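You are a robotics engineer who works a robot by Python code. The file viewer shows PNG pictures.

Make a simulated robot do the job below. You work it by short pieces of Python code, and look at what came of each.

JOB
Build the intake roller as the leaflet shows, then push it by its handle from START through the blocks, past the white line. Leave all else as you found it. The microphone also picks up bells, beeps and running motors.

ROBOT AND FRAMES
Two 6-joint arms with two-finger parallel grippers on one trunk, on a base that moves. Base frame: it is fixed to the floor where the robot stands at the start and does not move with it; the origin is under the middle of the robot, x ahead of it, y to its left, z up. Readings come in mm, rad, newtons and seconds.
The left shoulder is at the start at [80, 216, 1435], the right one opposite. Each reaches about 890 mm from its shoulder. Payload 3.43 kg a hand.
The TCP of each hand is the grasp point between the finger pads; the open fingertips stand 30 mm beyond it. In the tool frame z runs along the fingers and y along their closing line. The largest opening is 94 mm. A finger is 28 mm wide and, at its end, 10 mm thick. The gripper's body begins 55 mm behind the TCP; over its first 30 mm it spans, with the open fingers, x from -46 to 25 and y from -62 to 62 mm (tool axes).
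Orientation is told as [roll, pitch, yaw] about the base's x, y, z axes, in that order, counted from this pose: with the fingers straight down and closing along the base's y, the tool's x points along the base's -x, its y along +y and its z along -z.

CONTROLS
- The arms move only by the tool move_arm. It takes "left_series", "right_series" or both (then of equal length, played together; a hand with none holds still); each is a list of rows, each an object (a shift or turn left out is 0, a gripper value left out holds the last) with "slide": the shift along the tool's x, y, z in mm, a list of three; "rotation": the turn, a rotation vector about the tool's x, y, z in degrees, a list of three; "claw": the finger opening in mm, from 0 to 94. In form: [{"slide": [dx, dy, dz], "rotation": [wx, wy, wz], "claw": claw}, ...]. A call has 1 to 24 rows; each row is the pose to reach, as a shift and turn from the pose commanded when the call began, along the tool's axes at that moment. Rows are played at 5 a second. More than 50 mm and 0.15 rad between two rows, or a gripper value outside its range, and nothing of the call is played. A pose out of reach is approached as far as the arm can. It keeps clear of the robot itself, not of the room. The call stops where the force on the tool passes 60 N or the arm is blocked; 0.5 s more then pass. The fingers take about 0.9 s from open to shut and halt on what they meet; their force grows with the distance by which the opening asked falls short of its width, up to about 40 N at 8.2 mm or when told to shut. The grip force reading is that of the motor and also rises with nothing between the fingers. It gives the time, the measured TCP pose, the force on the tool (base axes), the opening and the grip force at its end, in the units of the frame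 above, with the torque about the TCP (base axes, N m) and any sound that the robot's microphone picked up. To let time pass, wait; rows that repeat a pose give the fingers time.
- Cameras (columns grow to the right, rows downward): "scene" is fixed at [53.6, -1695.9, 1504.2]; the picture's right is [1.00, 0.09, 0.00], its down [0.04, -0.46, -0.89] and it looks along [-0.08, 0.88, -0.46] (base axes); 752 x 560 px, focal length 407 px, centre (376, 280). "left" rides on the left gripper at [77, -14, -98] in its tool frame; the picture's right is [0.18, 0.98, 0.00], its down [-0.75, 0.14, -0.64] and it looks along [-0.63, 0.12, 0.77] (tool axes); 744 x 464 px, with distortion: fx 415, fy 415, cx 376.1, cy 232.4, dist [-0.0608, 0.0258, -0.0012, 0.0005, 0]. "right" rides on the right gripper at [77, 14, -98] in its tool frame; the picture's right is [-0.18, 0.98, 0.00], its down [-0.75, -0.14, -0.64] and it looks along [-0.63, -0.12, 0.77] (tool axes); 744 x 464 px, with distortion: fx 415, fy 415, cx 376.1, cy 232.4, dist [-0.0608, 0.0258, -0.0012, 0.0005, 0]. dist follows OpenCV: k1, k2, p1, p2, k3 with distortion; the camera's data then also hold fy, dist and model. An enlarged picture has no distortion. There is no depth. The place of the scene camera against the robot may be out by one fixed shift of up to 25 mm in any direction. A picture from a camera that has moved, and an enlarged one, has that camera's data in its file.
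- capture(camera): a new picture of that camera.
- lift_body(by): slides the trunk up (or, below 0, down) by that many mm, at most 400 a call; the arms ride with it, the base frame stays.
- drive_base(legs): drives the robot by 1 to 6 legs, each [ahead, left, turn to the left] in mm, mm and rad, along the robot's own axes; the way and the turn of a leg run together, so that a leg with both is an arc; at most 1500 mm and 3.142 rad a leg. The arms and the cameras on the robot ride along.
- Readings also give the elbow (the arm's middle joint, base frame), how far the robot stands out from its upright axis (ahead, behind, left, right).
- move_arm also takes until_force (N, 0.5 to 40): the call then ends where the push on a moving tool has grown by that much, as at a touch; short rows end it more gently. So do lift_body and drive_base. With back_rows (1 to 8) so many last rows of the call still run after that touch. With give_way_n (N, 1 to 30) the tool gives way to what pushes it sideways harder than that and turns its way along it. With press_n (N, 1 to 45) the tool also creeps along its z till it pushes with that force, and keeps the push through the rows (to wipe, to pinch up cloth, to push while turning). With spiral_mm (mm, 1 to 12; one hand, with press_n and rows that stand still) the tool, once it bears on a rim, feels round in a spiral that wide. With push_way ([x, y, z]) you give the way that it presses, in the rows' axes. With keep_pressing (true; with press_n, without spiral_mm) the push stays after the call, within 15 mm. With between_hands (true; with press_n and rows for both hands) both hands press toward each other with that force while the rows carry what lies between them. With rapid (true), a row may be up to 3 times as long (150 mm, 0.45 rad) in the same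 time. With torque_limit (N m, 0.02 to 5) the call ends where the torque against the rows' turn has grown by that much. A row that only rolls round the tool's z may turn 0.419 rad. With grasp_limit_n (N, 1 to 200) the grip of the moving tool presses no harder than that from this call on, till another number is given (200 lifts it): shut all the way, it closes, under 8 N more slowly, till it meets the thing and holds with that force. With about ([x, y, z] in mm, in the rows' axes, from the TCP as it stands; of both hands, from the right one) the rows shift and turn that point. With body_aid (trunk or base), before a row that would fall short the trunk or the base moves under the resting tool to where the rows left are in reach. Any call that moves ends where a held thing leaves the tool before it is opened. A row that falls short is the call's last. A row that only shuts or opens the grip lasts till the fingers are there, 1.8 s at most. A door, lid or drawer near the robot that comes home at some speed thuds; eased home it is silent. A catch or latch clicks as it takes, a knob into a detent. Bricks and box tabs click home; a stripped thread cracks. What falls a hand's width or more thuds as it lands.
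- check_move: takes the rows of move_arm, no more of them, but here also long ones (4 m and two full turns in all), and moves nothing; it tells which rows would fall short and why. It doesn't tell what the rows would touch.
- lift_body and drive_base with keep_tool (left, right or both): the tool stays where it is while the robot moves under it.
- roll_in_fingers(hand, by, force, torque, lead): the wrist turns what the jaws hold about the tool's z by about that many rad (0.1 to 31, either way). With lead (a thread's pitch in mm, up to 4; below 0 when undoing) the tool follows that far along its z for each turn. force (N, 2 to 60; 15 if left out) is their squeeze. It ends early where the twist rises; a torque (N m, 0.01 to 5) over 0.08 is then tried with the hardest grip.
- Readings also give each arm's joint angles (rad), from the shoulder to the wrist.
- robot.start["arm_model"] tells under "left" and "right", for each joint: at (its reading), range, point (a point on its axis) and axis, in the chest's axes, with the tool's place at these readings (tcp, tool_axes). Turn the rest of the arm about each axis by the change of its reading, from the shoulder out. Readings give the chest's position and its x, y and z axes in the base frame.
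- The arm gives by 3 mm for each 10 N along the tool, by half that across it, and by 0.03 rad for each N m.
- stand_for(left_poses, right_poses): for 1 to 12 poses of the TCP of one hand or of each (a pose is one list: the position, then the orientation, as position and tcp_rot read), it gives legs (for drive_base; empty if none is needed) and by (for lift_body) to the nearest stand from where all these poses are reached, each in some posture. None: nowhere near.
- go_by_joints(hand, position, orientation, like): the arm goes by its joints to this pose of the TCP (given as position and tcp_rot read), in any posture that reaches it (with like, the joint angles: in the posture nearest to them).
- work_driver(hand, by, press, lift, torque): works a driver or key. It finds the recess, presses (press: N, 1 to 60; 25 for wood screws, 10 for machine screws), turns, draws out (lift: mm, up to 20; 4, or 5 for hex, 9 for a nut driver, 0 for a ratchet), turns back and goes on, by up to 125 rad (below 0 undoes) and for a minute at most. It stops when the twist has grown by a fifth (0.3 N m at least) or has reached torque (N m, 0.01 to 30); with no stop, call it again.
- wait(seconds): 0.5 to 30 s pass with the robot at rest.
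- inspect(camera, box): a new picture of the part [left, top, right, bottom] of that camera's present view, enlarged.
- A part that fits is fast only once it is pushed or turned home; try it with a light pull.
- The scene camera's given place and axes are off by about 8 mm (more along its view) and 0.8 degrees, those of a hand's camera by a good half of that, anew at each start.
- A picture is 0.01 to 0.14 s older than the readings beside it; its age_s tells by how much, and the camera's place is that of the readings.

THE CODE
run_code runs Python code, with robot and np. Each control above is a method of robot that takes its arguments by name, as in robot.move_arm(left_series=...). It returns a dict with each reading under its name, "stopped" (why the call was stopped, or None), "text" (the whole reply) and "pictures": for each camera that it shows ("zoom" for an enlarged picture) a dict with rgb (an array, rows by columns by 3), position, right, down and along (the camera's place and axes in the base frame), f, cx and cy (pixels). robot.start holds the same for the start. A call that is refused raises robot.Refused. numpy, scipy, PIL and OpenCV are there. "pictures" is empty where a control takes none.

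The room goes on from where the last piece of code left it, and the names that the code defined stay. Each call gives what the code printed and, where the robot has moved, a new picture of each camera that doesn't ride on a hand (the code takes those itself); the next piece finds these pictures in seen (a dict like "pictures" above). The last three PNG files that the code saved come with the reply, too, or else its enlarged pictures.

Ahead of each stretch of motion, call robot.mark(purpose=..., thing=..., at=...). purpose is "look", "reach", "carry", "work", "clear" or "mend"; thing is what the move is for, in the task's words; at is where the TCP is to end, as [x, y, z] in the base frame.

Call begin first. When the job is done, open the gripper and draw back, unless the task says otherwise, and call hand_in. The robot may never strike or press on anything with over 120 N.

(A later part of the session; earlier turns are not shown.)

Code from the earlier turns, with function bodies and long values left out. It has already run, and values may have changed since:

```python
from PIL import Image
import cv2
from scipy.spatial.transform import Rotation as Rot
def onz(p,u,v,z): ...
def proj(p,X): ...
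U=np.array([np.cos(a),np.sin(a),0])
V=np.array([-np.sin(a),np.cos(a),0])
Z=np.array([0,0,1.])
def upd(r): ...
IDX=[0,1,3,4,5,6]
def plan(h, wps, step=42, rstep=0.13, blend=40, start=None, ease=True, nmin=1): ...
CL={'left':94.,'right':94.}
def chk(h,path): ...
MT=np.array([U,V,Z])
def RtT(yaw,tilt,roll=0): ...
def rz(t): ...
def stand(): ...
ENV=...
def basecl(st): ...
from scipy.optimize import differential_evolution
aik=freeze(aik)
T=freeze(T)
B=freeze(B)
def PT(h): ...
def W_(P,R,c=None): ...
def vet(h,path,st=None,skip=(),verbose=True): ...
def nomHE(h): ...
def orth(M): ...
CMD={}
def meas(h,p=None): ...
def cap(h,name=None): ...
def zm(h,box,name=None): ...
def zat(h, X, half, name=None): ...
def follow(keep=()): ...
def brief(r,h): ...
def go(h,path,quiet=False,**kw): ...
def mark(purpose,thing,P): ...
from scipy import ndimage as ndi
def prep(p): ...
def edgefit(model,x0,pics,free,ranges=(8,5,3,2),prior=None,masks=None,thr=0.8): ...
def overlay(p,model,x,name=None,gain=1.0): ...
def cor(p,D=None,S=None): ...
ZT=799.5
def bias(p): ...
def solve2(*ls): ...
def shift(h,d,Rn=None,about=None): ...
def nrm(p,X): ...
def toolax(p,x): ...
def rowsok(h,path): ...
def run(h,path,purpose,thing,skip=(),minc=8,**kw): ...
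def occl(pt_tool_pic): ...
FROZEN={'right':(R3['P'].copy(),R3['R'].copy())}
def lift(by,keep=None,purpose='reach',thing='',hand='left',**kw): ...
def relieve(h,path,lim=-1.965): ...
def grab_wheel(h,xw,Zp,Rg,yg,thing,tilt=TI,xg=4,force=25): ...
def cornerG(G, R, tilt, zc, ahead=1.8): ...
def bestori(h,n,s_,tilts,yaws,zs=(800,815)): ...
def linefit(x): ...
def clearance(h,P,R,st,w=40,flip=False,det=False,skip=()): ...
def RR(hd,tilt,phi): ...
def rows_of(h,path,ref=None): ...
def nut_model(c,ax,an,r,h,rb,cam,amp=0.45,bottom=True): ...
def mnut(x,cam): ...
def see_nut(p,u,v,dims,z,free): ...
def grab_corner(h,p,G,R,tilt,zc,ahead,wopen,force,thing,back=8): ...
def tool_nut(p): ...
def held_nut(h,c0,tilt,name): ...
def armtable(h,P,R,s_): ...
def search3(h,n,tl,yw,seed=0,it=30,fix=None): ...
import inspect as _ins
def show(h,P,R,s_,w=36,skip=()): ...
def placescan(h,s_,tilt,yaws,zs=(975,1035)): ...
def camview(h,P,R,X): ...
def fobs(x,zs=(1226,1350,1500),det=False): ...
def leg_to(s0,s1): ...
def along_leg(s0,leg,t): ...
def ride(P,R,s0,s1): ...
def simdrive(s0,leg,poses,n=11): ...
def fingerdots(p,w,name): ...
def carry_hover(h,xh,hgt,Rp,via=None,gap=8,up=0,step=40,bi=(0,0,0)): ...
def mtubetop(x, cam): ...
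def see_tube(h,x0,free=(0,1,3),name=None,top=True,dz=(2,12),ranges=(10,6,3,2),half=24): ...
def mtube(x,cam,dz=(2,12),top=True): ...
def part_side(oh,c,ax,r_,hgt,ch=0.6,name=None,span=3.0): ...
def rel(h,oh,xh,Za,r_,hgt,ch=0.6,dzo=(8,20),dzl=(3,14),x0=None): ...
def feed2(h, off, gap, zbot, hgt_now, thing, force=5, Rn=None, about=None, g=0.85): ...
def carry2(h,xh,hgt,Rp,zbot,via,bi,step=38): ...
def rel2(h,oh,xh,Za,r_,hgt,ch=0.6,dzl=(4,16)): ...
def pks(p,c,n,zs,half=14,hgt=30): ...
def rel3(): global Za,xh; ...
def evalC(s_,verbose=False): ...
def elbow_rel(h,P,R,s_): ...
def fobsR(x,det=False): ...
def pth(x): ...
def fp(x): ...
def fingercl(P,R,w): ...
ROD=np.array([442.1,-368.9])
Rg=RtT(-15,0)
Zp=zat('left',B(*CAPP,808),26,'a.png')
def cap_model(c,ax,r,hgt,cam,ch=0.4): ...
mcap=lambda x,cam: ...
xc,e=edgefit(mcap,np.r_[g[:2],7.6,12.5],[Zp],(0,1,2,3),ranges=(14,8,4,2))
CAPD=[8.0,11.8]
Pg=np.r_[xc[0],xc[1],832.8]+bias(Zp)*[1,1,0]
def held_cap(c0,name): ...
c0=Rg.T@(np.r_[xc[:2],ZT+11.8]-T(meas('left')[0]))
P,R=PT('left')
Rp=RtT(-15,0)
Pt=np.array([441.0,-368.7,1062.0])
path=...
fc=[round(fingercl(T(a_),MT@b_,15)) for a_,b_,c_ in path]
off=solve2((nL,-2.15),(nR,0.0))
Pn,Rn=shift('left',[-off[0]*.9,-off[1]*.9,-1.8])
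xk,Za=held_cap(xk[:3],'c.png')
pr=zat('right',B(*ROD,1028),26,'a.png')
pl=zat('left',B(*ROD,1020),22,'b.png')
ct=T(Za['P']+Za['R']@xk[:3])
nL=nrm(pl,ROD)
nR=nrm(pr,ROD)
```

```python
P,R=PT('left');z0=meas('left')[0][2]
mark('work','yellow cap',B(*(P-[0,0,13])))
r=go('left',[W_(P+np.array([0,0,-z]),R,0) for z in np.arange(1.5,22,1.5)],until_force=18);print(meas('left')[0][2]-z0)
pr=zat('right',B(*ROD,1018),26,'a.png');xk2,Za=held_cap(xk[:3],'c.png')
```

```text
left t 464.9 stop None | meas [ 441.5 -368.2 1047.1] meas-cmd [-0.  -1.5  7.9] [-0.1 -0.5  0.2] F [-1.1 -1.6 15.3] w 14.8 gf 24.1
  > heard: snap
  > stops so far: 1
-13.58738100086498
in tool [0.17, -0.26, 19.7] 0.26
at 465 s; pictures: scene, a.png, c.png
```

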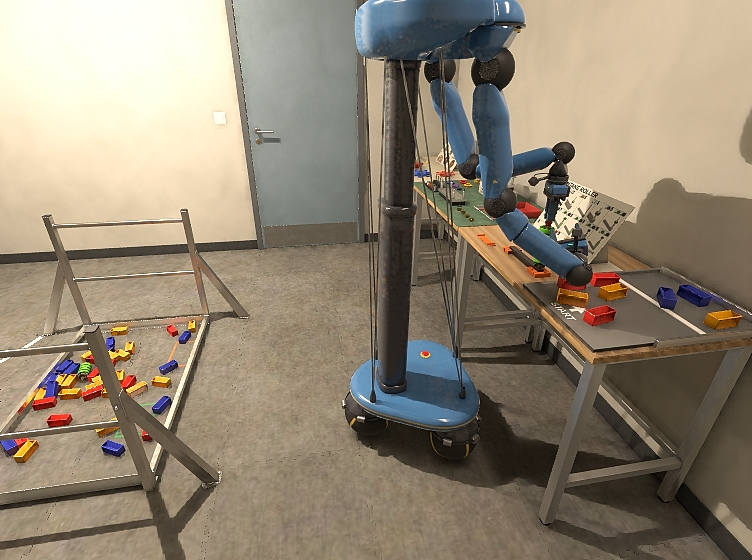

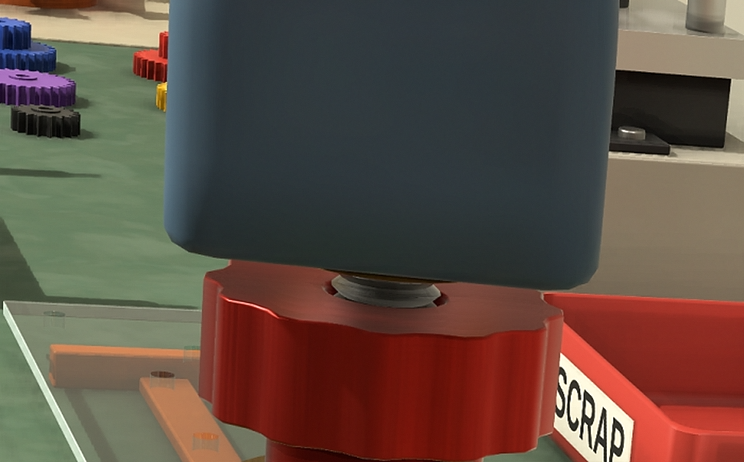

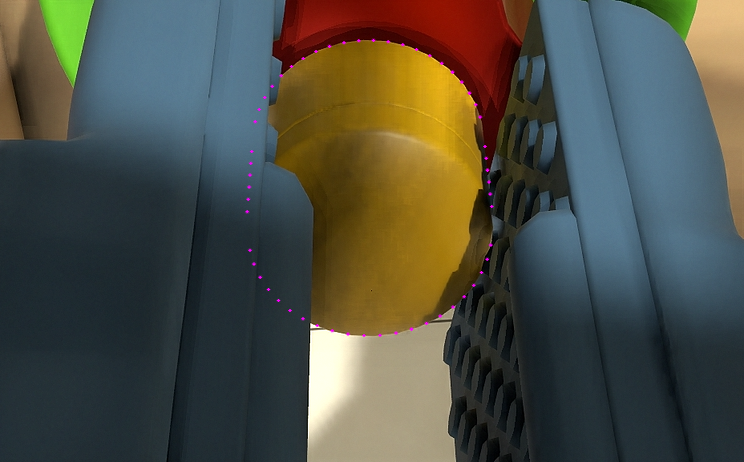

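```python
P,R=PT('left')
mark('work','yellow cap',B(*(P+[0,0,10])))
r=go('left',[W_(P+np.array([0,0,z]),R,0) for z in(3,6,8,9.3,10.2,10.2,10.2)]);print(r['left_wrist_force'],meas('left')[0][2]-z0)
pr=zat('right',B(*ROD,1018),26,'a.png');xk2,Za=held_cap(xk2[:3],'c.png')
```

```text
left t 466.4 stop None | meas [ 441.9 -367.1 1048.5] meas-cmd [ 0.4 -0.3 -0.9] [-0.1 -0.2  0.3] F [ 0.5 -2.5 -1.4] w 14.7 gf 23.6
  > stops so far: 1
[1.2, -2.2, -1.4] -12.10823234315535
in tool [0.16, -0.26, 19.5] 0.2
at 466 s; pictures: scene, a.png, c.png
```

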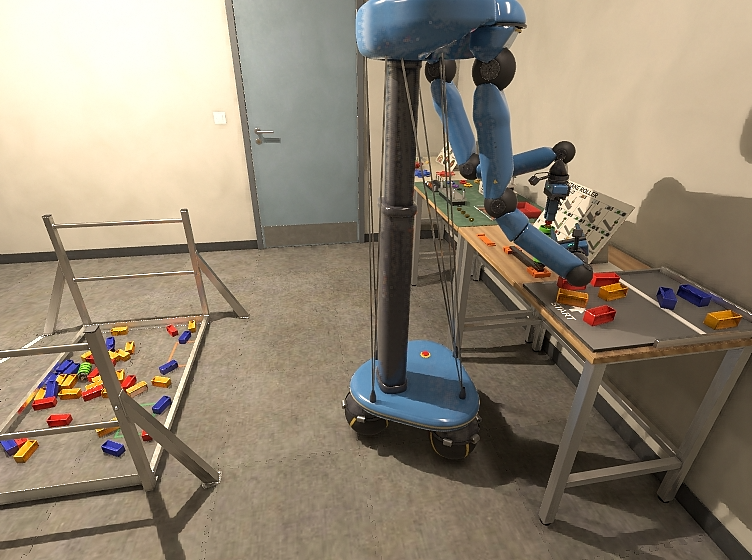

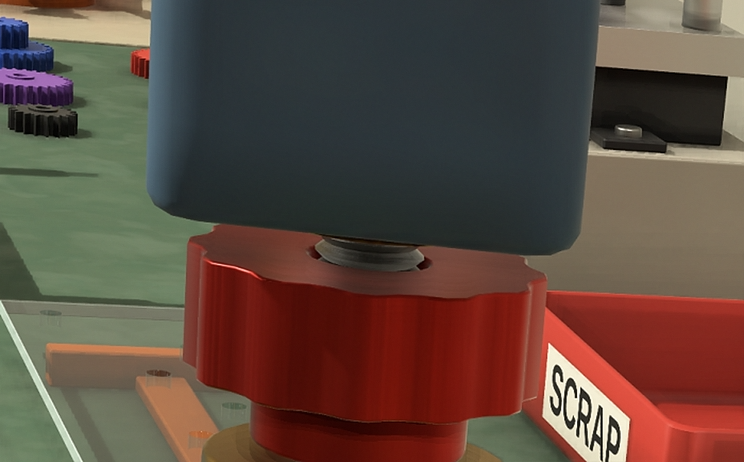

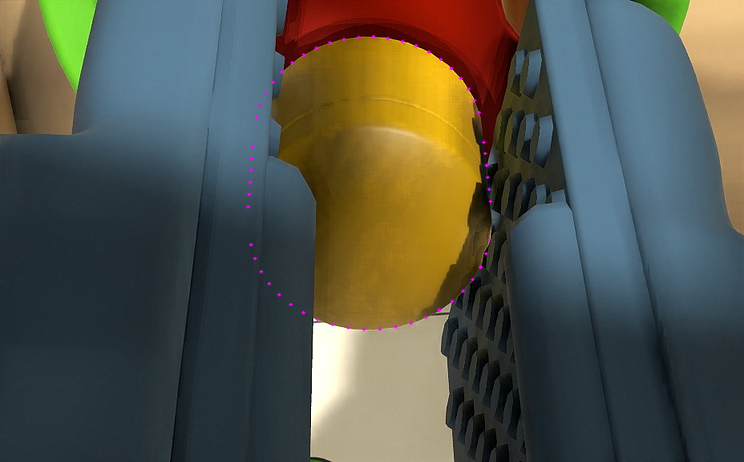

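```python
ps=zm('scene',[515,255,752,375],'a.png');p=cap('left','b.png');p=zm('scene',[530,275,640,350],'c.png')
```

```text
at 466 s; pictures: a.png, b.png, c.png
```

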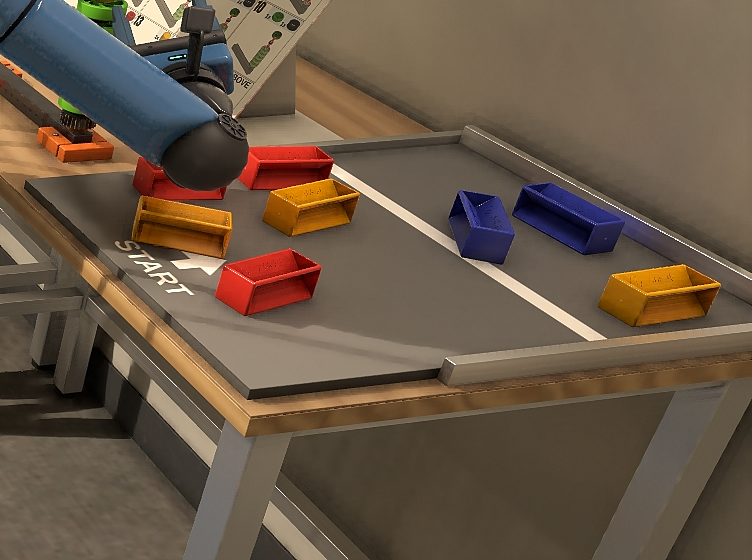

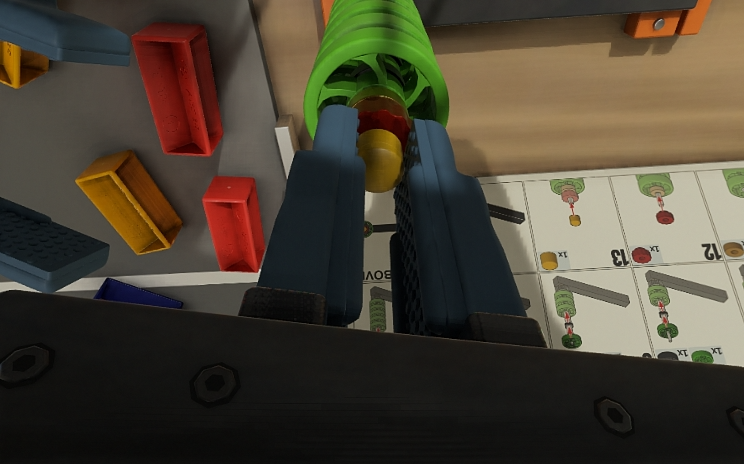

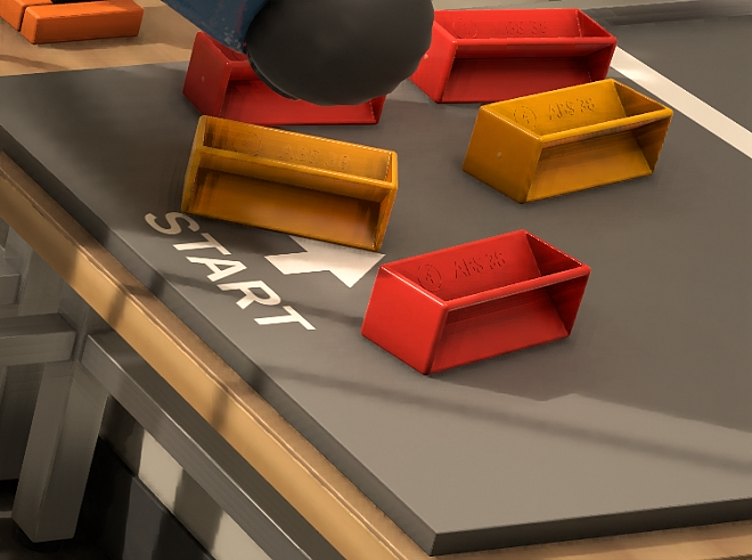

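```python
qa=cor(ps);qc=cor(p)
tops={'y1':(qc,[(202,116),(397,152),(397,190),(192,150)]),'r1':(qc,[(381,264),(447,305),(591,267),(526,230)]),'y2':(qc,[(480,105),(541,139),(673,110),(613,78)]),'r3':(qc,[(448,40),(616,37),(579,9),(420,13)]),
'b1':(qa,[(459,190),(499,196),(515,234),(472,228)]),'b2':(qa,[(525,187),(549,182),(627,221),(598,227)]),'y3':(qa,[(612,273),(684,265),(721,286),(647,296)])}
FP={k:np.array([T(onz(q,u,v,845))[:2] for u,v in pts]) for k,(q,pts) in tops.items()}
for k in FP: print(k,np.round(FP[k]).tolist())
print('bottoms y1',[np.round(T(onz(qc,u,v,807))) for u,v in[(180,211),(381,251)]],'r1',[np.round(T(onz(qc,u,v,807))) for u,v in[(362,335),(428,375),(570,333)]],'r2',[np.round(T(onz(qc,u,v,807))) for u,v in[(184,92),(215,122),(380,123)]])
print('START',[np.round(T(onz(qc,u,v,807))) for u,v in[(146,222),(180,212),(255,320),(314,328),(385,254),(290,237),(348,288)]])
print('mat corners',[np.round(T(onz(qa,u,v,807))) for u,v in[(24,179),(248,389),(446,362)]],'line',[np.round(T(onz(qa,u,v,807))) for u,v in[(588,340),(606,339),(335,168),(335,178)]],'back rail foot',[np.round(T(onz(qa,u,v,807))) for u,v in[(461,141),(700,266)]])
# rectified top view
us=np.arange(280,960,1.0);vs=np.arange(-400,-900,-1.0);VV,UU=np.meshgrid(vs,us[::-1])
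X=UU.reshape(-1,1)*U+VV.reshape(-1,1)*V+807*Z;uv=proj(qa,X).reshape(UU.shape+(2,)).astype(np.float32)
im=cv2.remap(ps['rgb'],uv[...,0],uv[...,1],cv2.INTER_LINEAR)
pix=lambda u,v:(int(-400-v),int(959-u))
for k in FP: cv2.polylines(im,[np.array([pix(*c) for c in FP[k]])],True,(0,255,0),1)
for u in range(300,960,100): cv2.putText(im,str(u),(2,959-u),0,.4,(255,255,0))
for v in range(-500,-900,-100): cv2.putText(im,str(v),(-400-v-15,675),0,.4,(255,255,0))
Image.fromarray(im).save('a.png')
```

```text
y1 [[397.0, -568.0], [470.0, -617.0], [446.0, -650.0], [372.0, -599.0]]
r1 [[396.0, -709.0], [403.0, -745.0], [489.0, -728.0], [482.0, -694.0]]
y2 [[542.0, -581.0], [548.0, -617.0], [634.0, -602.0], [629.0, -566.0]]
r3 [[573.0, -514.0], [663.0, -525.0], [667.0, -492.0], [579.0, -483.0]]
b1 [[746.0, -613.0], [778.0, -632.0], [728.0, -706.0], [694.0, -687.0]]
b2 [[824.0, -619.0], [860.0, -613.0], [866.0, -702.0], [825.0, -707.0]]
y3 [[759.0, -786.0], [842.0, -786.0], [841.0, -824.0], [755.0, -827.0]]
bottoms y1 [array([ 378., -593.,  807.]), array([ 452., -644.,  807.])] r1 [array([ 397., -709.,  807.]), array([ 406., -744.,  807.]), array([ 493., -724.,  807.])] r2 [array([ 452., -480.,  807.]), array([ 449., -513.,  807.]), array([ 534., -528.,  807.])]
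START [array([ 355., -600.,  807.]), array([ 377., -594.,  807.]), array([ 356., -690.,  807.]), array([ 379., -700.,  807.]), array([ 453., -647.,  807.]), array([ 417., -625.,  807.]), array([ 416., -672.,  807.])]
mat corners [array([ 334., -446.,  807.]), array([ 332., -848.,  807.]), array([ 538., -842.,  807.])] line [array([ 699., -834.,  807.]), array([ 717., -836.,  807.]), array([ 713., -481.,  807.]), array([ 695., -503.,  807.])] back rail foot [array([ 920., -442.,  807.]), array([ 932., -740.,  807.])]
at 466 s; pictures: a.png
```

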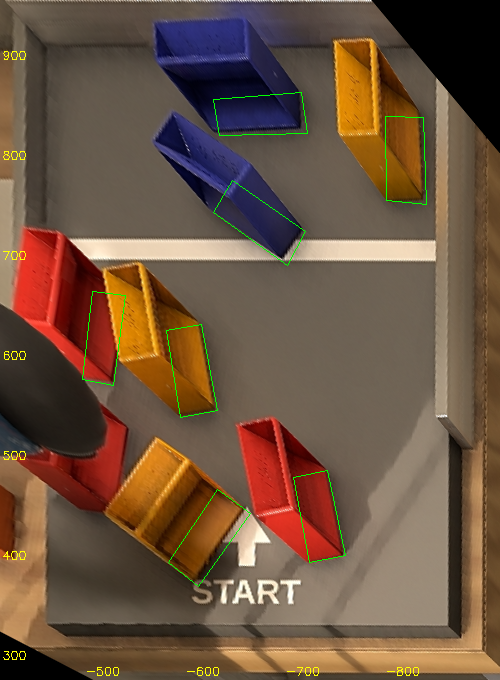

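```python
import time
BL0=np.array([[424,-606,-34.5],[445,-718,11.5],[591,-590,10],[622,-502,-6],[494,-504,-10],[739,-658,55],[846,-659,90],[801,-804,0]],float)
def simpush(lanes,nrep=16,seed=0,u0=346,u1=790,ds=2.0,its=10):
    rng=np.random.default_rng(seed);L=len(lanes);N=L*nrep;nb=len(BL0)
    pos=BL0[None,:,:2]+rng.normal(0,2,(N,nb,2))+rng.normal(0,2,(N,1,2));ang=np.radians(BL0[None,:,2]+rng.normal(0,1.5,(N,nb)))
    mu=rng.uniform(.25,.7,N);muw=rng.uniform(.5,1.1,N);hx,hy=44.5,19.;iI=1/25.**2
    C=np.array([(hx,hy),(-hx,hy),(-hx,-hy),(hx,-hy)])
    parts=[(0,109.75,27,65.25),(0,28,17,8),(-10,0,31,12.5),(0,195,12.5,20)]   # du,dv,half u,half v about the handle's axle point
    lane=np.repeat(np.array(lanes,float),nrep,0);reach=np.full(N,float(u1));alive=np.ones(N,bool)
    def pp(u):
        t=np.clip((u-u0)/(760-u0),0,1.2);return np.c_[np.full(N,u),lane[:,0]+(lane[:,1]-lane[:,0])*t]
    rot=lambda a_,v:np.stack([np.cos(a_)[:,None]*v[...,0]-np.sin(a_)[:,None]*v[...,1],np.sin(a_)[:,None]*v[...,0]+np.cos(a_)[:,None]*v[...,1]],-1)
    cr=lambda a_,b_:a_[:,0]*b_[:,1]-a_[:,1]*b_[:,0];ar=np.arange(N)
    def contact(Va,pb,ab,hb):
        l=rot(-ab,Va-pb[:,None]);d=np.array(hb)-np.abs(l);dm=d.min(2);k=dm.argmax(1);dep=dm[ar,k]
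        if dep.max()<=0: return None
        ax=d[ar,k].argmin(1);n=np.zeros((N,2));n[ar,ax]=np.sign(l[ar,k,ax]);return Va[ar,k],rot(ab,n[:,None])[:,0],np.maximum(dep,0)
    def resolve(i,j,c,m,kin=None):
        X,n,dep=c;t=np.c_[-n[:,1],n[:,0]];wn=0;wt=0;rel=np.zeros((N,2));S=[]
        for b,sg in((i,1),(j,-1)):
            if b is None: rel+=sg*kin;continue
            r=X-pos[:,b];wn=wn+1+cr(r,n)**2*iI;wt=wt+1+cr(r,t)**2*iI;rel+=sg*(pos[:,b]-p0[:,b]+(ang[:,b]-a0[:,b])[:,None]*np.c_[-r[:,1],r[:,0]]);S.append((b,sg,r))
        ln=dep/wn;lt=np.clip(-(rel*t).sum(1)/wt,-m*ln,m*ln);J=n*ln[:,None]+t*lt[:,None]
        for b,sg,r in S: pos[:,b]+=sg*J;ang[:,b]+=sg*cr(r,J)*iI
        return dep
    z=np.zeros(N);walls=[((1012,-650),(100,400)),((700,-348),(220,100)),((735,-948),(200,100))]
    for u in np.arange(u0,u1,ds):
        p0,a0=pos.copy(),ang.copy();Q=pp(u);kin=Q-pp(u-ds)
        pairs=[(i,j) for i in range(nb) for j in range(nb) if i!=j and np.linalg.norm(pos[:,i]-pos[:,j],axis=1).min()<100]
        near=[i for i in range(nb) if (pos[:,i,0]-u).min()<85 and (pos[:,i,0]-u).max()>-90]
        for it in range(its if u<640 else its*2):
            res=np.zeros(N);Vs=lambda i:pos[:,i,None]+rot(ang[:,i],C[None])
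            for i in near:
                for k,(du,dv,hu,hv) in enumerate(parts):
                    pc=Q+[du,dv];c=contact(Vs(i),pc,z,(hu,hv))
                    if c: res=np.maximum(res,resolve(i,None,c,muw if k==0 else mu,kin))
                    c=contact(pc[:,None]+np.array([(hu,hv),(hu,-hv)])[None],pos[:,i],ang[:,i],(hx,hy))
                    if c: res=np.maximum(res,resolve(None,i,c,muw if k==0 else mu,kin))
            for i,j in pairs:
                c=contact(Vs(i),pos[:,j],ang[:,j],(hx,hy))
                if c: res=np.maximum(res,resolve(i,j,c,mu))
            for i in range(nb):
                for (pc,hb) in walls:
                    if np.abs(pos[:,i]-pc).__sub__(hb).max(1).min()>50: continue
                    c=contact(Vs(i),np.tile(pc,(N,1)).astype(float),z,hb)
                    if c: res=np.maximum(res,resolve(i,None,c,mu,np.zeros((N,2))))
        jam=alive&(res>1.5);reach[jam]=u;alive&=~jam
    return reach.reshape(L,nrep),pos.reshape(L,nrep,nb,2),ang.reshape(L,nrep,nb)
t0=time.time();lanes=[(v,v) for v in(-735,-745,-756,-766,-776,-790)]+[(-756,-790),(-756,-720),(-770,-740),(-770,-810)]
reach,posf,angf=simpush(lanes,ds=2.5,its=8)
for l,rr in zip(lanes,reach): print(l,np.sort(rr).astype(int).tolist())
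print(time.time()-t0)
```

```text
(-735, -735) [471, 471, 481, 486, 486, 488, 488, 493, 496, 498, 501, 501, 503, 503, 753, 753]
(-745, -745) [463, 466, 468, 471, 473, 473, 476, 476, 476, 478, 481, 483, 488, 491, 503, 761]
(-756, -756) [481, 483, 486, 491, 491, 746, 746, 748, 751, 751, 753, 753, 761, 761, 761, 761]
(-766, -766) [748, 748, 751, 751, 756, 756, 756, 756, 756, 756, 756, 758, 758, 761, 761, 761]
(-776, -776) [451, 471, 496, 616, 633, 736, 741, 748, 751, 751, 753, 753, 753, 753, 753, 758]
(-790, -790) [503, 506, 508, 513, 523, 523, 523, 526, 528, 531, 531, 531, 541, 543, 548, 563]
(-756, -790) [716, 716, 716, 716, 716, 716, 716, 718, 721, 721, 723, 726, 726, 726, 728, 763]
(-756, -720) [471, 473, 478, 483, 486, 488, 491, 496, 496, 498, 498, 721, 721, 761, 761, 761]
(-770, -740) [761, 761, 761, 761, 761, 761, 761, 761, 761, 761, 761, 761, 761, 761, 761, 761]
(-770, -810) [548, 561, 573, 581, 586, 588, 591, 608, 638, 676, 693, 696, 718, 723, 723, 723]
18.747612237930298
at 466 s; pictures: none, as the robot has not moved
```

```python
src=_ins.getsource(simpush).replace("jam=alive&(res>1.5)","jam=alive&(res>1.5)&(u>650)");exec(src)
t0=time.time();lanes=[(v,v) for v in(-745,-756,-762,-768,-776,-785,-795,-805)]+[(-760,-745),(-770,-750),(-770,-730),(-780,-760),(-790,-760)]
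reach,posf,angf=simpush(lanes,nrep=16,ds=2.0,its=8,u1=800,seed=1)
for l,rr in zip(lanes,reach): print(l,np.sort(rr).astype(int).tolist())
print(time.time()-t0)
```

```text
(-745, -745) [652, 652, 652, 652, 652, 652, 652, 652, 652, 652, 652, 652, 652, 652, 652, 652]
(-756, -756) [652, 652, 652, 754, 756, 756, 756, 756, 760, 760, 760, 760, 760, 760, 760, 760]
(-762, -762) [748, 748, 750, 750, 752, 754, 754, 756, 756, 756, 756, 758, 758, 758, 760, 760]
(-768, -768) [726, 738, 748, 750, 752, 754, 754, 754, 754, 754, 756, 756, 756, 760, 760, 760]
(-776, -776) [652, 652, 652, 652, 698, 700, 704, 708, 730, 730, 738, 740, 748, 754, 760, 764]
(-785, -785) [652, 652, 652, 652, 652, 652, 652, 652, 652, 652, 652, 652, 652, 660, 694, 768]
(-795, -795) [652, 652, 652, 652, 652, 652, 652, 652, 696, 760, 768, 770, 776, 800, 800, 800]
(-805, -805) [652, 652, 652, 652, 652, 652, 652, 652, 658, 662, 664, 668, 754, 758, 796, 800]
(-760, -745) [752, 758, 758, 760, 760, 760, 760, 760, 760, 760, 760, 760, 760, 760, 760, 760]
(-770, -750) [760, 760, 760, 760, 760, 760, 760, 760, 760, 760, 760, 760, 760, 760, 760, 760]
(-770, -730) [760, 760, 760, 760, 760, 760, 760, 760, 760, 760, 760, 760, 760, 760, 760, 760]
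(-780, -760) [652, 652, 652, 652, 758, 758, 760, 760, 760, 760, 760, 760, 762, 764, 770, 772]
(-790, -760) [652, 652, 652, 652, 652, 652, 652, 652, 652, 652, 652, 652, 652, 714, 760, 772]
26.020912885665894
at 466 s; pictures: none, as the robot has not moved
```

```python
HU=441.0;RV=-368.6;HZ=812.0;MATZ=807.0
def grip_jig(d,beta,var):
    R=RtT(90,-beta) if var=='top' else RtT(-90,beta);b=np.radians(beta)
    return np.array([HU,RV+d,802+30*np.cos(b)+14*np.sin(b)]),R
A0=np.array([HU,RV,HZ])   # axle point on the handle's centre line, in the jig
def Mpush(alpha,psi=0):
    a_=np.radians(alpha);h_=np.array([-np.cos(a_),0,np.sin(a_)]);r_=np.array([0,1.,0]);return rz(np.radians(psi))@np.c_[np.cross(h_,r_),h_,r_]
def tcp_at(A,M,G): return np.array(A)+M@(G[0]-A0),M@G[1]
def keyposes(G,al=30):
    ks=[tcp_at((u,-767+(u-348)*.035,834),Mpush(al,2),G) for u in(348,480,620,765)]
    ks+=[tcp_at((348,-767,900),Mpush(al,2),G),tcp_at((765,-753,834),Mpush(15,2),G)]
    return ks
ENV0=dict(ENV)
def score(x,var,det=False,d=125):
    s_=np.array([x[0],x[1],np.radians(x[2]),x[3]]);G=grip_jig(d,x[4],var);b=basecl(s_);worst=min(b/100,.6);qs=[]
    for P,R in keyposes(G):
        q,mar,viol,S_,E,Wr,fd,ud=aik('left',P,R,s_);e=rz(-s_[2])@(E-[s_[0],s_[1],s_[3]]);w_=rz(-s_[2])@(Wr-[s_[0],s_[1],s_[3]])
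        worst=min(worst,mar,q[3]-.35,-viol/20 if viol else 9,(-q[5]-.25),(e[1]-150)/100 if e[0]<130 else 9,(w_[0]-200)/150);qs.append(np.round(q[IDX],2).tolist())
    if det:
        print(var,np.round(x),'worst',round(worst,2),'base',round(b))
        for q in qs: print('    ',q)
        print('  pick at C',np.round(aik('left',*G,stand())[0][IDX],2),'pick here',np.round(aik('left',*G,s_)[0][IDX],2))
    return -worst+np.hypot(x[0]-15,x[1]+271)/3000+abs(x[2])/400+(1500-x[3])/3000
for var,br in(('top',(25,42)),('under',(20,35))):
    so=differential_evolution(score,[(-150,160),(-750,-300),(-60,10),(1250,1500),br],args=(var,),seed=0,maxiter=40,popsize=10,polish=False);score(so.x,var,True)
```

```text
top [ -59. -443.  -33. 1251.   28.] worst 0.29 base 218
     [-0.9, -0.24, 2.1, -0.63, -0.64, -0.48]
     [-0.45, -0.14, 2.0, 0.16, -0.54, -1.25]
     [-0.13, 0.1, 1.74, 0.69, -0.65, -1.78]
     [0.07, 0.44, 1.27, 1.02, -0.7, -2.15]
     [-0.9, -0.19, 2.27, -0.5, -0.82, -0.66]
     [0.04, 0.38, 1.18, 1.34, -0.54, -2.71]
  pick at C [-0.3  0.1  1.2  0.5 -1.2  1.7] pick here [ 1.   0.1  2.   0.6 -2.2  1.4]
under [ -99. -514.  -13. 1251.   31.] worst 0.32 base 268
     [-0.92, -0.2, 2.08, -0.15, -0.57, 2.18]
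     [-0.56, -0.0, 1.88, 0.46, -0.63, 1.58]
     [-0.34, 0.29, 1.5, 0.81, -0.69, 1.21]
     [-0.2, 0.73, 0.79, 1.22, -0.66, 0.71]
     [-0.92, -0.14, 2.24, -0.11, -0.79, 2.13]
     [-0.21, 0.69, 0.67, 1.65, -0.57, 0.05]
  pick at C [-0.2  0.1  1.2  0.6 -1.2 -1.5] pick here [ 0.6  0.3  1.7  0.6 -2.1 -1.7]
at 466 s; pictures: none, as the robot has not moved
```

```python
sN=stand()
for z in (1280,1320,1360,1400):
    s_=sN.copy();s_[3]=z
    for beta in (30,38):
        G=grip_jig(125,beta,'top');print(z,beta,[np.round(aik('left',G[0]+d,G[1],s_)[0][IDX],2).tolist() for d in([0,0,0],[0,10,50])])
    so=differential_evolution(lambda x:score([x[0],x[1],x[2],z,x[3]],'top'),[(-150,160),(-750,-300),(-60,10),(28,40)],seed=0,maxiter=25,popsize=10,polish=False);x=so.x;score([x[0],x[1],x[2],z,x[3]],'top',True)
```

```text
1280 30 [[-0.24, 0.04, 1.94, 0.52, -1.81, 1.98], [-0.22, 0.09, 2.05, 0.56, -1.96, 2.04]]
1280 38 [[-0.18, 0.02, 1.91, 0.67, -1.75, 1.92], [-0.15, 0.06, 2.03, 0.7, -1.89, 2.01]]
top [ -85. -469.  -41. 1280.   34.] worst 0.25 base 241
     [-0.78, -0.36, 2.13, -0.79, -0.67, -0.31]
     [-0.26, -0.25, 2.04, 0.09, -0.5, -1.22]
     [0.07, 0.02, 1.78, 0.65, -0.63, -1.78]
     [0.26, 0.36, 1.32, 0.95, -0.68, -2.13]
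     [-0.78, -0.33, 2.31, -0.63, -0.84, -0.53]
     [0.24, 0.31, 1.21, 1.35, -0.5, -2.75]
  pick at C [-0.2  0.1  1.2  0.6 -1.2  1.6] pick here [ 1.3  0.1  1.8  0.6 -2.2  1.3]
1320 30 [[-0.24, 0.02, 1.84, 0.51, -1.7, 1.91], [-0.22, 0.05, 1.97, 0.53, -1.85, 1.97]]
1320 38 [[-0.18, -0.0, 1.81, 0.65, -1.65, 1.85], [-0.15, 0.02, 1.94, 0.68, -1.79, 1.92]]
top [ -95. -522.  -17. 1320.   38.] worst 0.2 base 255
     [-0.96, -0.26, 1.94, -0.64, -0.54, -0.47]
     [-0.56, -0.09, 1.79, 0.17, -0.45, -1.32]
     [-0.3, 0.19, 1.46, 0.69, -0.51, -1.88]
     [-0.14, 0.62, 0.79, 1.21, -0.5, -2.47]
     [-0.96, -0.24, 2.14, -0.48, -0.72, -0.66]
     [-0.16, 0.64, 0.55, 2.0, -0.46, 2.8]
  pick at C [-0.2  0.1  1.1  0.7 -1.2  1.5] pick here [ 0.8  0.3  1.4  0.6 -2.   1.2]
1360 30 [[-0.24, 0.01, 1.73, 0.51, -1.6, 1.85], [-0.22, 0.02, 1.87, 0.52, -1.75, 1.91]]
1360 38 [[-0.18, -0.01, 1.69, 0.65, -1.56, 1.77], [-0.15, -0.0, 1.84, 0.66, -1.7, 1.85]]
top [ -67. -484.  -23. 1360.   40.] worst 0.1 base 218
     [-1.06, -0.21, 1.78, -1.0, -0.63, -0.07]
     [-0.64, -0.1, 1.68, -0.34, -0.36, -0.79]
     [-0.33, 0.14, 1.41, 0.53, -0.35, -1.72]
     [-0.13, 0.54, 0.82, 1.24, -0.38, -2.5]
     [-1.06, -0.21, 1.99, -0.8, -0.76, -0.32]
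     [-0.16, 0.59, 0.5, 2.36, -0.42, 2.46]
  pick at C [-0.2  0.1  1.1  0.8 -1.2  1.4] pick here [ 0.9  0.1  1.5  0.6 -2.   1.2]
1400 30 [[-0.24, 0.01, 1.6, 0.51, -1.49, 1.79], [-0.22, 0.0, 1.76, 0.51, -1.64, 1.84]]
1400 38 [[-0.18, 0.0, 1.55, 0.66, -1.46, 1.69], [-0.15, -0.01, 1.72, 0.66, -1.6, 1.77]]
top [ -94. -518.  -43. 1400.   31.] worst 0.05 base 238
     [-0.63, -0.48, 1.81, -1.5, -0.3, 0.47]
     [-0.01, -0.32, 1.7, 1.31, -0.3, -2.49]
     [0.29, -0.02, 1.42, 1.36, -0.6, -2.59]
     [0.43, 0.42, 0.83, 1.55, -0.72, -2.88]
     [-0.63, -0.53, 2.05, -0.97, -0.37, -0.09]
     [0.41, 0.5, 0.49, 2.03, -0.78, 2.65]
  pick at C [-0.2  0.1  1.2  0.6 -1.2  1.6] pick here [ 1.4  0.2  1.4  0.4 -1.9  0.9]
at 466 s; pictures: none, as the robot has not moved
```

```python
so=differential_evolution(lambda x:score([x[0],x[1],x[2],1300,35],'top')+abs(x[2]+20)/300,[(-150,160),(-750,-300),(-60,10)],seed=0,maxiter=30,popsize=10,polish=False);x=so.x;score([x[0],x[1],x[2],1300,35],'top',True)
for c in [(-70,-490,-20),(-60,-490,-15),(-80,-500,-25)]: score([*c,1300,35],'top',True)
```

```text
top [ -85. -466.  -19. 1300.   35.] worst 0.18 base 245
     [-1.0, -0.14, 1.89, -0.64, -0.58, -0.47]
     [-0.63, -0.01, 1.75, 0.06, -0.46, -1.19]
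     [-0.36, 0.25, 1.43, 0.63, -0.49, -1.78]
     [-0.18, 0.67, 0.76, 1.22, -0.48, -2.45]
     [-1.0, -0.11, 2.07, -0.49, -0.76, -0.65]
     [-0.21, 0.68, 0.53, 2.01, -0.43, 2.82]
  pick at C [-0.2  0.1  1.1  0.7 -1.2  1.5] pick here [ 0.7  0.2  1.7  0.6 -2.   1.4]
top [ -70 -490  -20 1300   35] worst -0.13 base 229
     [-1.03, -0.23, 1.96, -0.7, -0.6, -0.41]
     [-0.61, -0.09, 1.84, 0.06, -0.47, -1.19]
     [-0.33, 0.17, 1.54, 0.63, -0.53, -1.78]
     [-0.15, 0.54, 0.97, 1.08, -0.54, -2.3]
     [-1.03, -0.2, 2.15, -0.54, -0.77, -0.6]
     [-0.17, 0.52, 0.82, 1.72, -0.42, 3.13]
  pick at C [-0.2  0.1  1.1  0.7 -1.2  1.5] pick here [ 0.8  0.2  1.7  0.6 -2.1  1.3]
top [ -60 -490  -15 1300   35] worst -0.03 base 224
     [-1.1, -0.19, 1.93, -0.68, -0.59, -0.43]
     [-0.71, -0.06, 1.8, 0.05, -0.47, -1.18]
     [-0.43, 0.2, 1.5, 0.62, -0.51, -1.77]
     [-0.25, 0.59, 0.9, 1.12, -0.51, -2.34]
     [-1.1, -0.16, 2.11, -0.53, -0.77, -0.62]
     [-0.27, 0.58, 0.73, 1.82, -0.41, 3.03]
  pick at C [-0.2  0.1  1.1  0.7 -1.2  1.5] pick here [ 0.7  0.2  1.7  0.6 -2.1  1.4]
top [ -80 -500  -25 1300   35] worst -0.04 base 236
     [-0.94, -0.29, 2.02, -0.71, -0.59, -0.39]
     [-0.49, -0.15, 1.9, 0.13, -0.47, -1.26]
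     [-0.2, 0.11, 1.61, 0.67, -0.56, -1.83]
     [-0.02, 0.49, 1.07, 1.05, -0.59, -2.27]
     [-0.94, -0.26, 2.21, -0.55, -0.76, -0.6]
     [-0.05, 0.46, 0.93, 1.61, -0.45, -3.04]
  pick at C [-0.2  0.1  1.1  0.7 -1.2  1.5] pick here [ 1.   0.2  1.7  0.6 -2.1  1.3]
at 466 s; pictures: none, as the robot has not moved
```

```python
def release_pose(A,psi,G,al,gam,w,alh=None):
    # hand turned by gam about the handle's near lower edge, lower pad still on that edge; handle at al
    M=Mpush(al,psi);P,R=tcp_at(A,M,G);c_,h_,r_=M.T   # c_ points down
    d=(G[0]-A0)[1];E=np.array(A)+h_*(d-8)+r_*12.5+c_*12.5
    P=P-c_*(w-25)/2
    Q=Rot.from_rotvec(h_*np.radians(gam)).as_matrix()
    if (Q@R)[2,2]>R[2,2]: Q=Q.T
    return E+Q@(P-E),Q@R
def lowest(P,R,w):
    X=P+np.array([(x,sg*(w/2+t),z) for x in(-14,14) for sg in(1,-1) for t,z in((10,30),(10,8),(18,6),(20,-50))]+[(x,sg*max(56,w/2+22),-55) for x in(-25,25) for sg in(1,-1)])@R.T
    return X[:,2].min()-MATZ
G=grip_jig(125,35,'top');Ae=np.array([760,-753,834.])
for al,gam,w in[(28,0,25),(20,0,25),(17,8,45),(13,18,58),(9,28,60),(7,32,60),(6,32,60)]:
    P_,R_=release_pose(Ae,2,G,al,gam,w);print(al,gam,w,np.round(P_),'lowest',round(lowest(P_,R_,w),1),'edge height',round(27+117*np.sin(np.radians(al))-12.5,1),np.round(R_[:,2],2))
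def keyposes(G,al=28):
    ks=[tcp_at((u,-767+(u-348)*.035,834),Mpush(al,2),G) for u in(348,480,620,765)]
    ks+=[tcp_at((348,-767,905),Mpush(al,2),G)]+[release_pose(Ae,2,G,*k) for k in[(21,0,25),(17,8,45),(13,18,58),(7,32,60)]]
    return ks
def score(x,var,det=False,d=125):
    s_=np.array([x[0],x[1],np.radians(x[2]),x[3]]);G=grip_jig(d,x[4],var);b=basecl(s_);worst=min(b/100,.6);qs=[]
    for P,R in keyposes(G):
        q,mar,viol,S_,E,Wr,fd,ud=aik('left',P,R,s_);e=rz(-s_[2])@(E-[s_[0],s_[1],s_[3]]);w_=rz(-s_[2])@(Wr-[s_[0],s_[1],s_[3]])
        worst=min(worst,mar,q[3]-.35,-viol/20 if viol else 9,(-q[5]-.2),(e[1]-150)/100 if e[0]<130 else 9,(w_[0]-200)/150,-1 if q[6]>1.5 else 9);qs.append(np.round(q[IDX],2).tolist())
    if det:
        print(var,np.round(x),'worst',round(worst,2),'base',round(b))
        for q in qs: print('    ',q)
    return -worst+np.hypot(x[0]-15,x[1]+271)/3000+abs(x[2])/400
for z in(1270,1300):
    so=differential_evolution(lambda x:score([x[0],x[1],x[2],z,35],'top'),[(-150,160),(-750,-300),(-60,10)],seed=0,maxiter=30,popsize=10,polish=False);x=so.x;score([x[0],x[1],x[2],z,35],'top',True)
```

```text
28 0 25 [ 649. -734.  893.] lowest 41.4 edge height 69.4 [ 0.5 -0.8 -0.3]
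20 0 25 [ 642. -735.  877.] lowest 20.9 edge height 54.5 [ 0.6 -0.8 -0.2]
17 8 45 [ 643. -738.  881.] lowest 31.9 edge height 48.7 [ 0.5 -0.8 -0.3]
13 18 58 [ 642. -744.  880.] lowest 25.3 edge height 40.8 [ 0.5 -0.8 -0.4]
9 28 60 [ 639. -750.  872.] lowest 14.2 edge height 32.8 [ 0.5 -0.7 -0.5]
7 32 60 [ 638. -752.  867.] lowest 8.9 edge height 28.8 [ 0.5 -0.7 -0.5]
6 32 60 [ 637. -752.  865.] lowest 6.7 edge height 26.7 [ 0.6 -0.7 -0.5]
top [-112. -516.  -19. 1270.   35.] worst 0.32 base 276
     [-0.87, -0.25, 2.06, -0.42, -0.55, -0.74]
     [-0.48, -0.06, 1.88, 0.31, -0.54, -1.47]
     [-0.24, 0.22, 1.54, 0.73, -0.61, -1.9]
     [-0.09, 0.64, 0.88, 1.15, -0.59, -2.4]
     [-0.87, -0.2, 2.24, -0.31, -0.78, -0.87]
     [-0.11, 0.59, 0.88, 1.33, -0.52, -2.68]
     [-0.11, 0.61, 0.91, 1.13, -0.56, -2.62]
     [-0.13, 0.62, 0.94, 0.88, -0.61, -2.54]
     [-0.17, 0.64, 0.94, 0.57, -0.65, -2.48]
top [-113. -529.  -27. 1300.   35.] worst 0.26 base 269
     [-0.78, -0.37, 2.05, -0.58, -0.46, -0.55]
     [-0.33, -0.18, 1.9, 0.42, -0.46, -1.59]
     [-0.07, 0.12, 1.58, 0.84, -0.6, -2.03]
     [0.08, 0.52, 0.99, 1.19, -0.63, -2.45]
     [-0.78, -0.34, 2.26, -0.41, -0.67, -0.76]
     [0.07, 0.48, 0.96, 1.38, -0.56, -2.74]
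     [0.06, 0.49, 1.0, 1.18, -0.59, -2.68]
     [0.04, 0.51, 1.04, 0.93, -0.64, -2.6]
     [-0.01, 0.52, 1.06, 0.61, -0.67, -2.53]
at 466 s; pictures: none, as the robot has not moved
```

```python
SD=np.array([-112,-522,np.radians(-22),1285.]);score([-112,-522,-22,1285,35],'top',True)
sN=stand();by=SD[3]-sN[3];P,R=PT('left');Pd=P-[0,0,2.8]
Ppre=G[0]+[0,8,34]
CL['left']=30
pl_=relieve('left',plan('left',[W_(Pd+[0,0,20],RtT(-15,4),32),W_((441,-320,1078),RtT(30,0)@np.eye(3) if False else Rot.from_matrix(np.array([RtT(-15,4),G[1]])).mean().as_matrix(),40),W_(Ppre-[0,0,by],G[1],46)],blend=18,start=W_(Pd,R)[:2],rstep=.135),lim=-1.98)
for i,(a_,b_,c_) in enumerate(pl_): print(i,np.round(T(a_)),round(fingercl(T(a_),MT@b_,c_)),end=' ');show('left',T(a_),MT@b_,sN,40)
CL['left']=0
Pr,Rr=PT('right');Sr=np.r_[sN[:2]+rz(sN[2])[:2,:2]@[79.7,-215.7],0];n=len(pl_);w=np.ones(n);w[0]=.4;w[1]=.8;w[-1]=.35;w[-2]=.8
pr_=[W_(Sr+rz(-1.14*f)@(Pr-Sr),rz(-1.14*f)@Rr,68) for f in np.cumsum(w)/w.sum()]
vet('right',pr_);print(T(pr_[-1][0]),rowsok('right',pr_));chk('right',pr_)
for f in(0,.5,1): show('right',T(pr_[-1][0])+[0,0,by*f],MT@pr_[-1][1],sN+[0,0,0,by*f],70);show('left',Ppre-[0,0,by*(1-f)],G[1],sN+[0,0,0,by*f],50)
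```

```text
top [-112 -522  -22 1285   35] worst 0.28 base 272
     [-0.84, -0.3, 2.05, -0.49, -0.51, -0.66]
     [-0.43, -0.11, 1.89, 0.35, -0.5, -1.52]
     [-0.17, 0.18, 1.55, 0.78, -0.6, -1.96]
     [-0.03, 0.59, 0.92, 1.17, -0.6, -2.43]
     [-0.84, -0.26, 2.25, -0.35, -0.72, -0.83]
     [-0.04, 0.55, 0.91, 1.36, -0.53, -2.72]
     [-0.04, 0.56, 0.94, 1.16, -0.57, -2.65]
     [-0.06, 0.57, 0.98, 0.91, -0.62, -2.57]
     [-0.11, 0.59, 0.99, 0.59, -0.65, -2.5]
0 [ 441. -366. 1065.] 14 [-0.75, 0.32, 1.69, -0.03, -1.95, 0.46] mar 0.06 viol 0 {}
1 [ 441. -360. 1068.] 14 [-0.72, 0.32, 1.7, 0.02, -1.97, 0.58] mar 0.04 viol 0 {}
2 [ 441. -354. 1070.] 14 [-0.69, 0.31, 1.73, 0.06, -1.98, 0.69] mar 0.03 viol 0 {}
3 [ 441. -347. 1071.] 16 [-0.66, 0.29, 1.75, 0.1, -1.98, 0.81] mar 0.03 viol 0 {}
4 [ 441. -341. 1073.] 19 [-0.63, 0.28, 1.77, 0.14, -1.98, 0.92] mar 0.03 viol 0 {}
5 [ 441. -334. 1075.] 23 [-0.61, 0.26, 1.8, 0.17, -1.98, 1.04] mar 0.03 viol 0 {}
6 [ 441. -328. 1076.] 26 [-0.58, 0.25, 1.82, 0.21, -1.98, 1.15] mar 0.03 viol 0 {}
7 [ 441. -321. 1078.] 30 [-0.54, 0.24, 1.83, 0.26, -1.98, 1.27] mar 0.03 viol 0 {}
8 [ 441. -310. 1079.] 37 [-0.49, 0.22, 1.84, 0.34, -1.98, 1.37] mar 0.03 viol 0 {}
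9 [ 441. -298. 1079.] 46 [-0.43, 0.2, 1.86, 0.42, -1.97, 1.47] mar 0.04 viol 0 {}
10 [ 441. -287. 1080.] 56 [-0.38, 0.17, 1.88, 0.48, -1.96, 1.57] mar 0.05 viol 0 {}
11 [ 441. -275. 1081.] 68 [-0.33, 0.15, 1.91, 0.52, -1.94, 1.67] mar 0.07 viol 0 {}
12 [ 441. -263. 1081.] 81 [-0.29, 0.12, 1.94, 0.56, -1.92, 1.76] mar 0.09 viol 0 {}
13 [ 441. -251. 1082.] 93 [-0.24, 0.09, 1.96, 0.59, -1.89, 1.86] mar 0.11 viol 0 {}
14 [ 441. -240. 1083.] 107 [-0.2, 0.06, 1.99, 0.62, -1.87, 1.95] mar 0.14 viol 0 {}
15 [ 441. -236. 1083.] 111 [-0.18, 0.05, 1.99, 0.63, -1.86, 1.98] mar 0.15 viol 0 {}
right 16 rows; joint margin 0.08 (0, '[ 0.65  0.09  0.98  1.68 -1.93  0.8 ]') reach viol 0 {}
[ 236.8 -794.4 1008.9] (True, [np.float64(26.651517118007906), 0.07944250871080154])
every row is in reach
[1.76, 0.09, 0.98, 1.68, -1.93, 0.8] mar 0.08 viol 0 {}
[-0.18, 0.05, 1.99, 0.63, -1.86, 1.98] mar 0.15 viol 0 {}
[1.76, 0.09, 0.98, 1.68, -1.93, 0.8] mar 0.08 viol 0 {}
[-0.18, 0.05, 1.99, 0.63, -1.86, 1.98] mar 0.15 viol 0 {}
[1.76, 0.09, 0.98, 1.68, -1.93, 0.8] mar 0.08 viol 0 {}
[-0.18, 0.05, 1.99, 0.63, -1.86, 1.98] mar 0.15 viol 0 {}
at 466 s; pictures: scene
```

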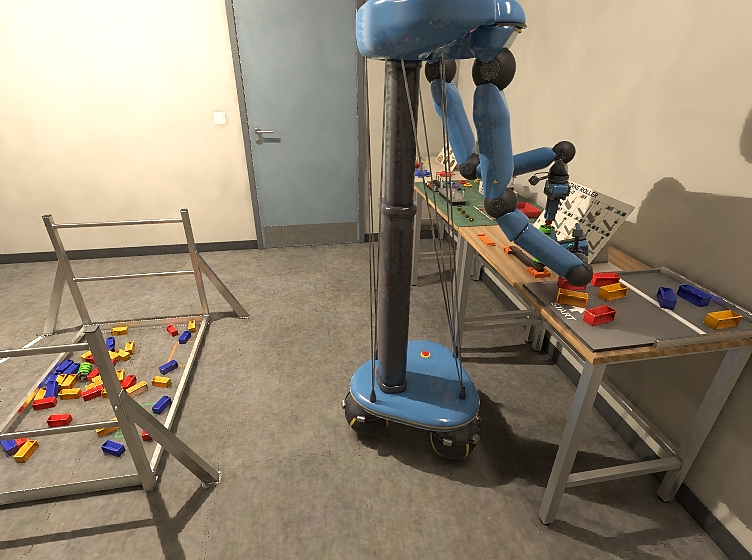

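```python
mark('clear','yellow cap',B(*Pd))
go('left',[W_(Pd+[0,0,1.2],R,0),W_(Pd,R,0),W_(Pd,R,30)])
pr=zat('right',B(*ROD,1012),30,'a.png')
t=robot.check_move(left_series=rows_of('left',pl_),right_series=rows_of('right',pr_))['text'];print(t,rowsok('left',pl_))
if 'every row' in t and rowsok('left',pl_)[0]:
    FROZEN.clear();mark('reach','handle',pl_[-1][0])
    r=upd(robot.move_arm(left_series=rows_of('left',pl_),right_series=rows_of('right',pr_)))
    for h,pa in(('left',pl_),('right',pr_)): CMD[h]=(np.array(pa[-1][0]),orth(pa[-1][1]));CL[h]=pa[-1][2]
    follow(keep=('left','right'));brief(r,'left');brief(r,'right')
    p=cap('left','b.png');ps=zat('scene',B(*ROD,920),130,'c.png')
```

```text
left t 467.8 stop None | meas [ 441.3 -365.8 1045.4] meas-cmd [-0.2  1.  -1.2] [-0.  -0.1  0.3] F [-0.3  0.2  0.8] w 30.1 gf 0.0
  > stops so far: 1
every row is in reach (True, [np.float64(18.12359277750702), 0.14389612771774976])
left t 471.5 stop None | meas [ 441.7 -235.6 1082.4] meas-cmd [ 0.7 -0.  -0.7] [ 0. -0. -0.] F [-0.4 -0.1 -0.4] w 46.1 gf 0.1
  > stops so far: 1
right t 471.5 stop None | meas [ 235.7 -796.6 1006.6] meas-cmd [-1.1 -2.2 -2.3] [0.  0.1 0.1] F [-0.2 -0.4  0. ] w 67.7 gf 0.1
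  > stops so far: 1
at 472 s; pictures: scene, a.png, b.png, c.png
```

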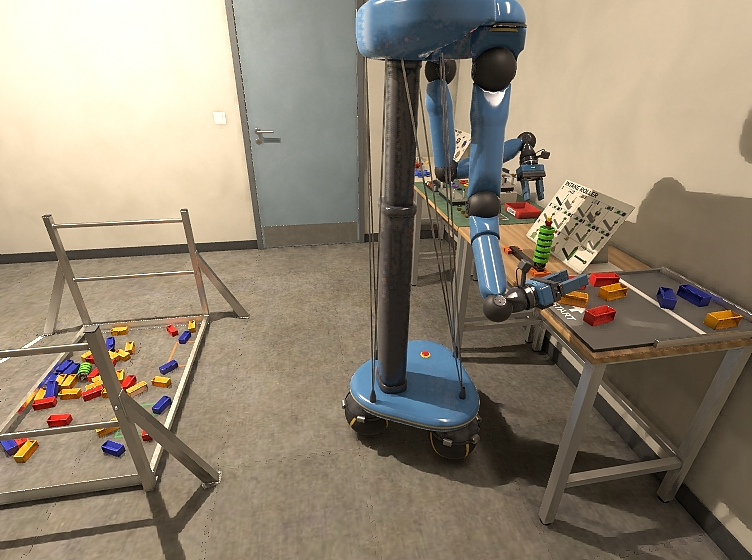

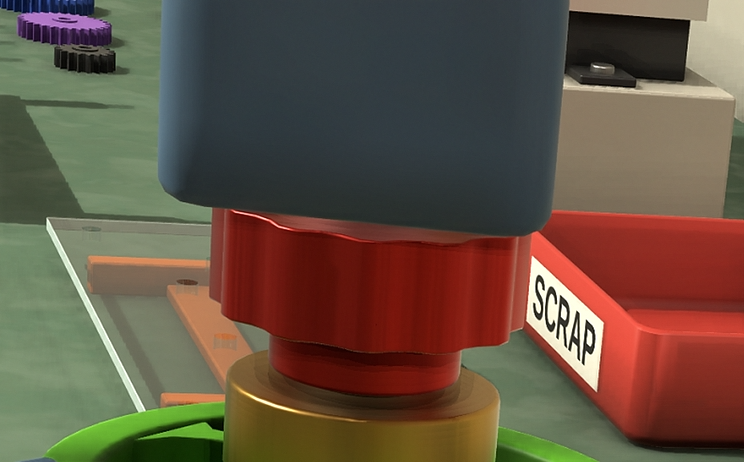

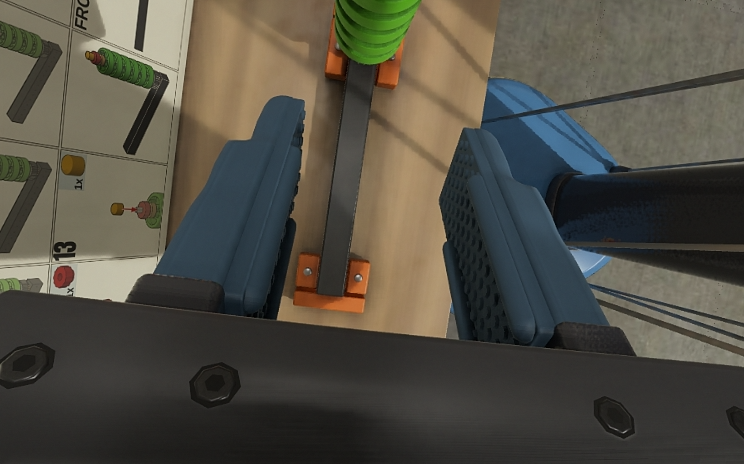

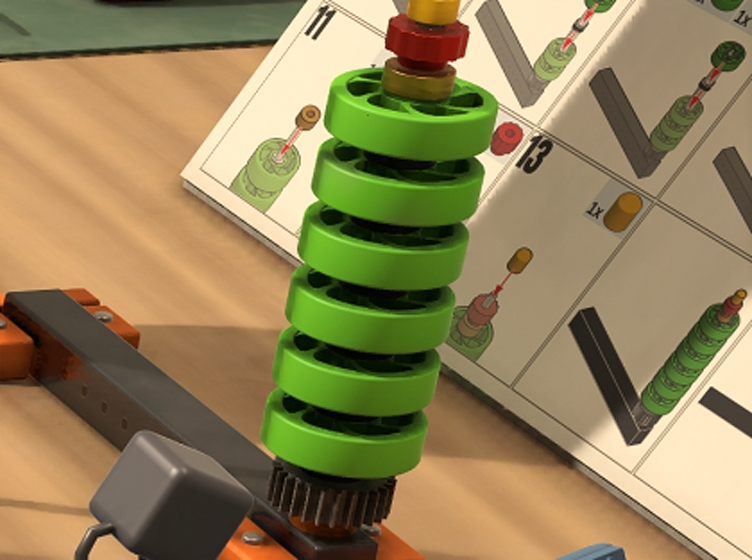

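```python
def handle_edges(p,vs,z=824.5):
    q=cor(p);im=prep(p);out=[]
    for v in vs:
        ss=np.arange(420,462,.1);acc=[]
        for dv in(-3,0,3):
            uv=proj(q,np.outer(ss,U)+(v+dv)*V+z*Z);acc.append(np.stack([ndi.map_coordinates(im[:,:,k],[uv[:,1],uv[:,0]],order=1,mode='nearest') for k in range(3)],1))
        col=np.mean(acc,0);red=col[:,0]-col[:,2];g_=np.gradient(ndi.gaussian_filter1d(red,3));out.append((v,round(ss[np.argmin(g_)],1),round(ss[np.argmax(g_)],1)))
    return out
p=zat('left',B(441,-255,824),110,'a.png');print(handle_edges(p,(-310,-280,-250,-220,-195)),T(cor(p)['position']))
r=lift(by,None,'reach','handle')
p=zat('left',B(441,-258,824),50,'b.png');print(handle_edges(p,(-280,-265,-250,-235)),bias(p),T(cor(p)['position']));p=cap('left','c.png')
```

```text
[(-310, np.float64(430.5), np.float64(454.5)), (-280, np.float64(430.9), np.float64(454.6)), (-250, np.float64(431.0), np.float64(454.7)), (-220, np.float64(431.2), np.float64(455.0)), (-195, np.float64(431.4), np.float64(455.1))] [ 455.2 -239.6 1189.7]
left t 474.5 stop None | meas [ 441.2 -235.8  869.4] meas-cmd [ 0.2 -0.2  0.8] [ 0.1 -0.1 -0.1] F [-0.4 -0.5  0.2] w 46.1 gf 0.1
  > stops so far: 1
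stand [  13.9 -274.1    0.  1285. ]
[(-280, np.float64(430.7), np.float64(454.5)), (-265, np.float64(430.7), np.float64(454.5)), (-250, np.float64(430.8), np.float64(454.5)), (-235, np.float64(430.8), np.float64(454.7))] [-0.4  0.3 -0.4] [ 454.7 -239.8  976.3]
at 475 s; pictures: scene, a.png, b.png, c.png
```

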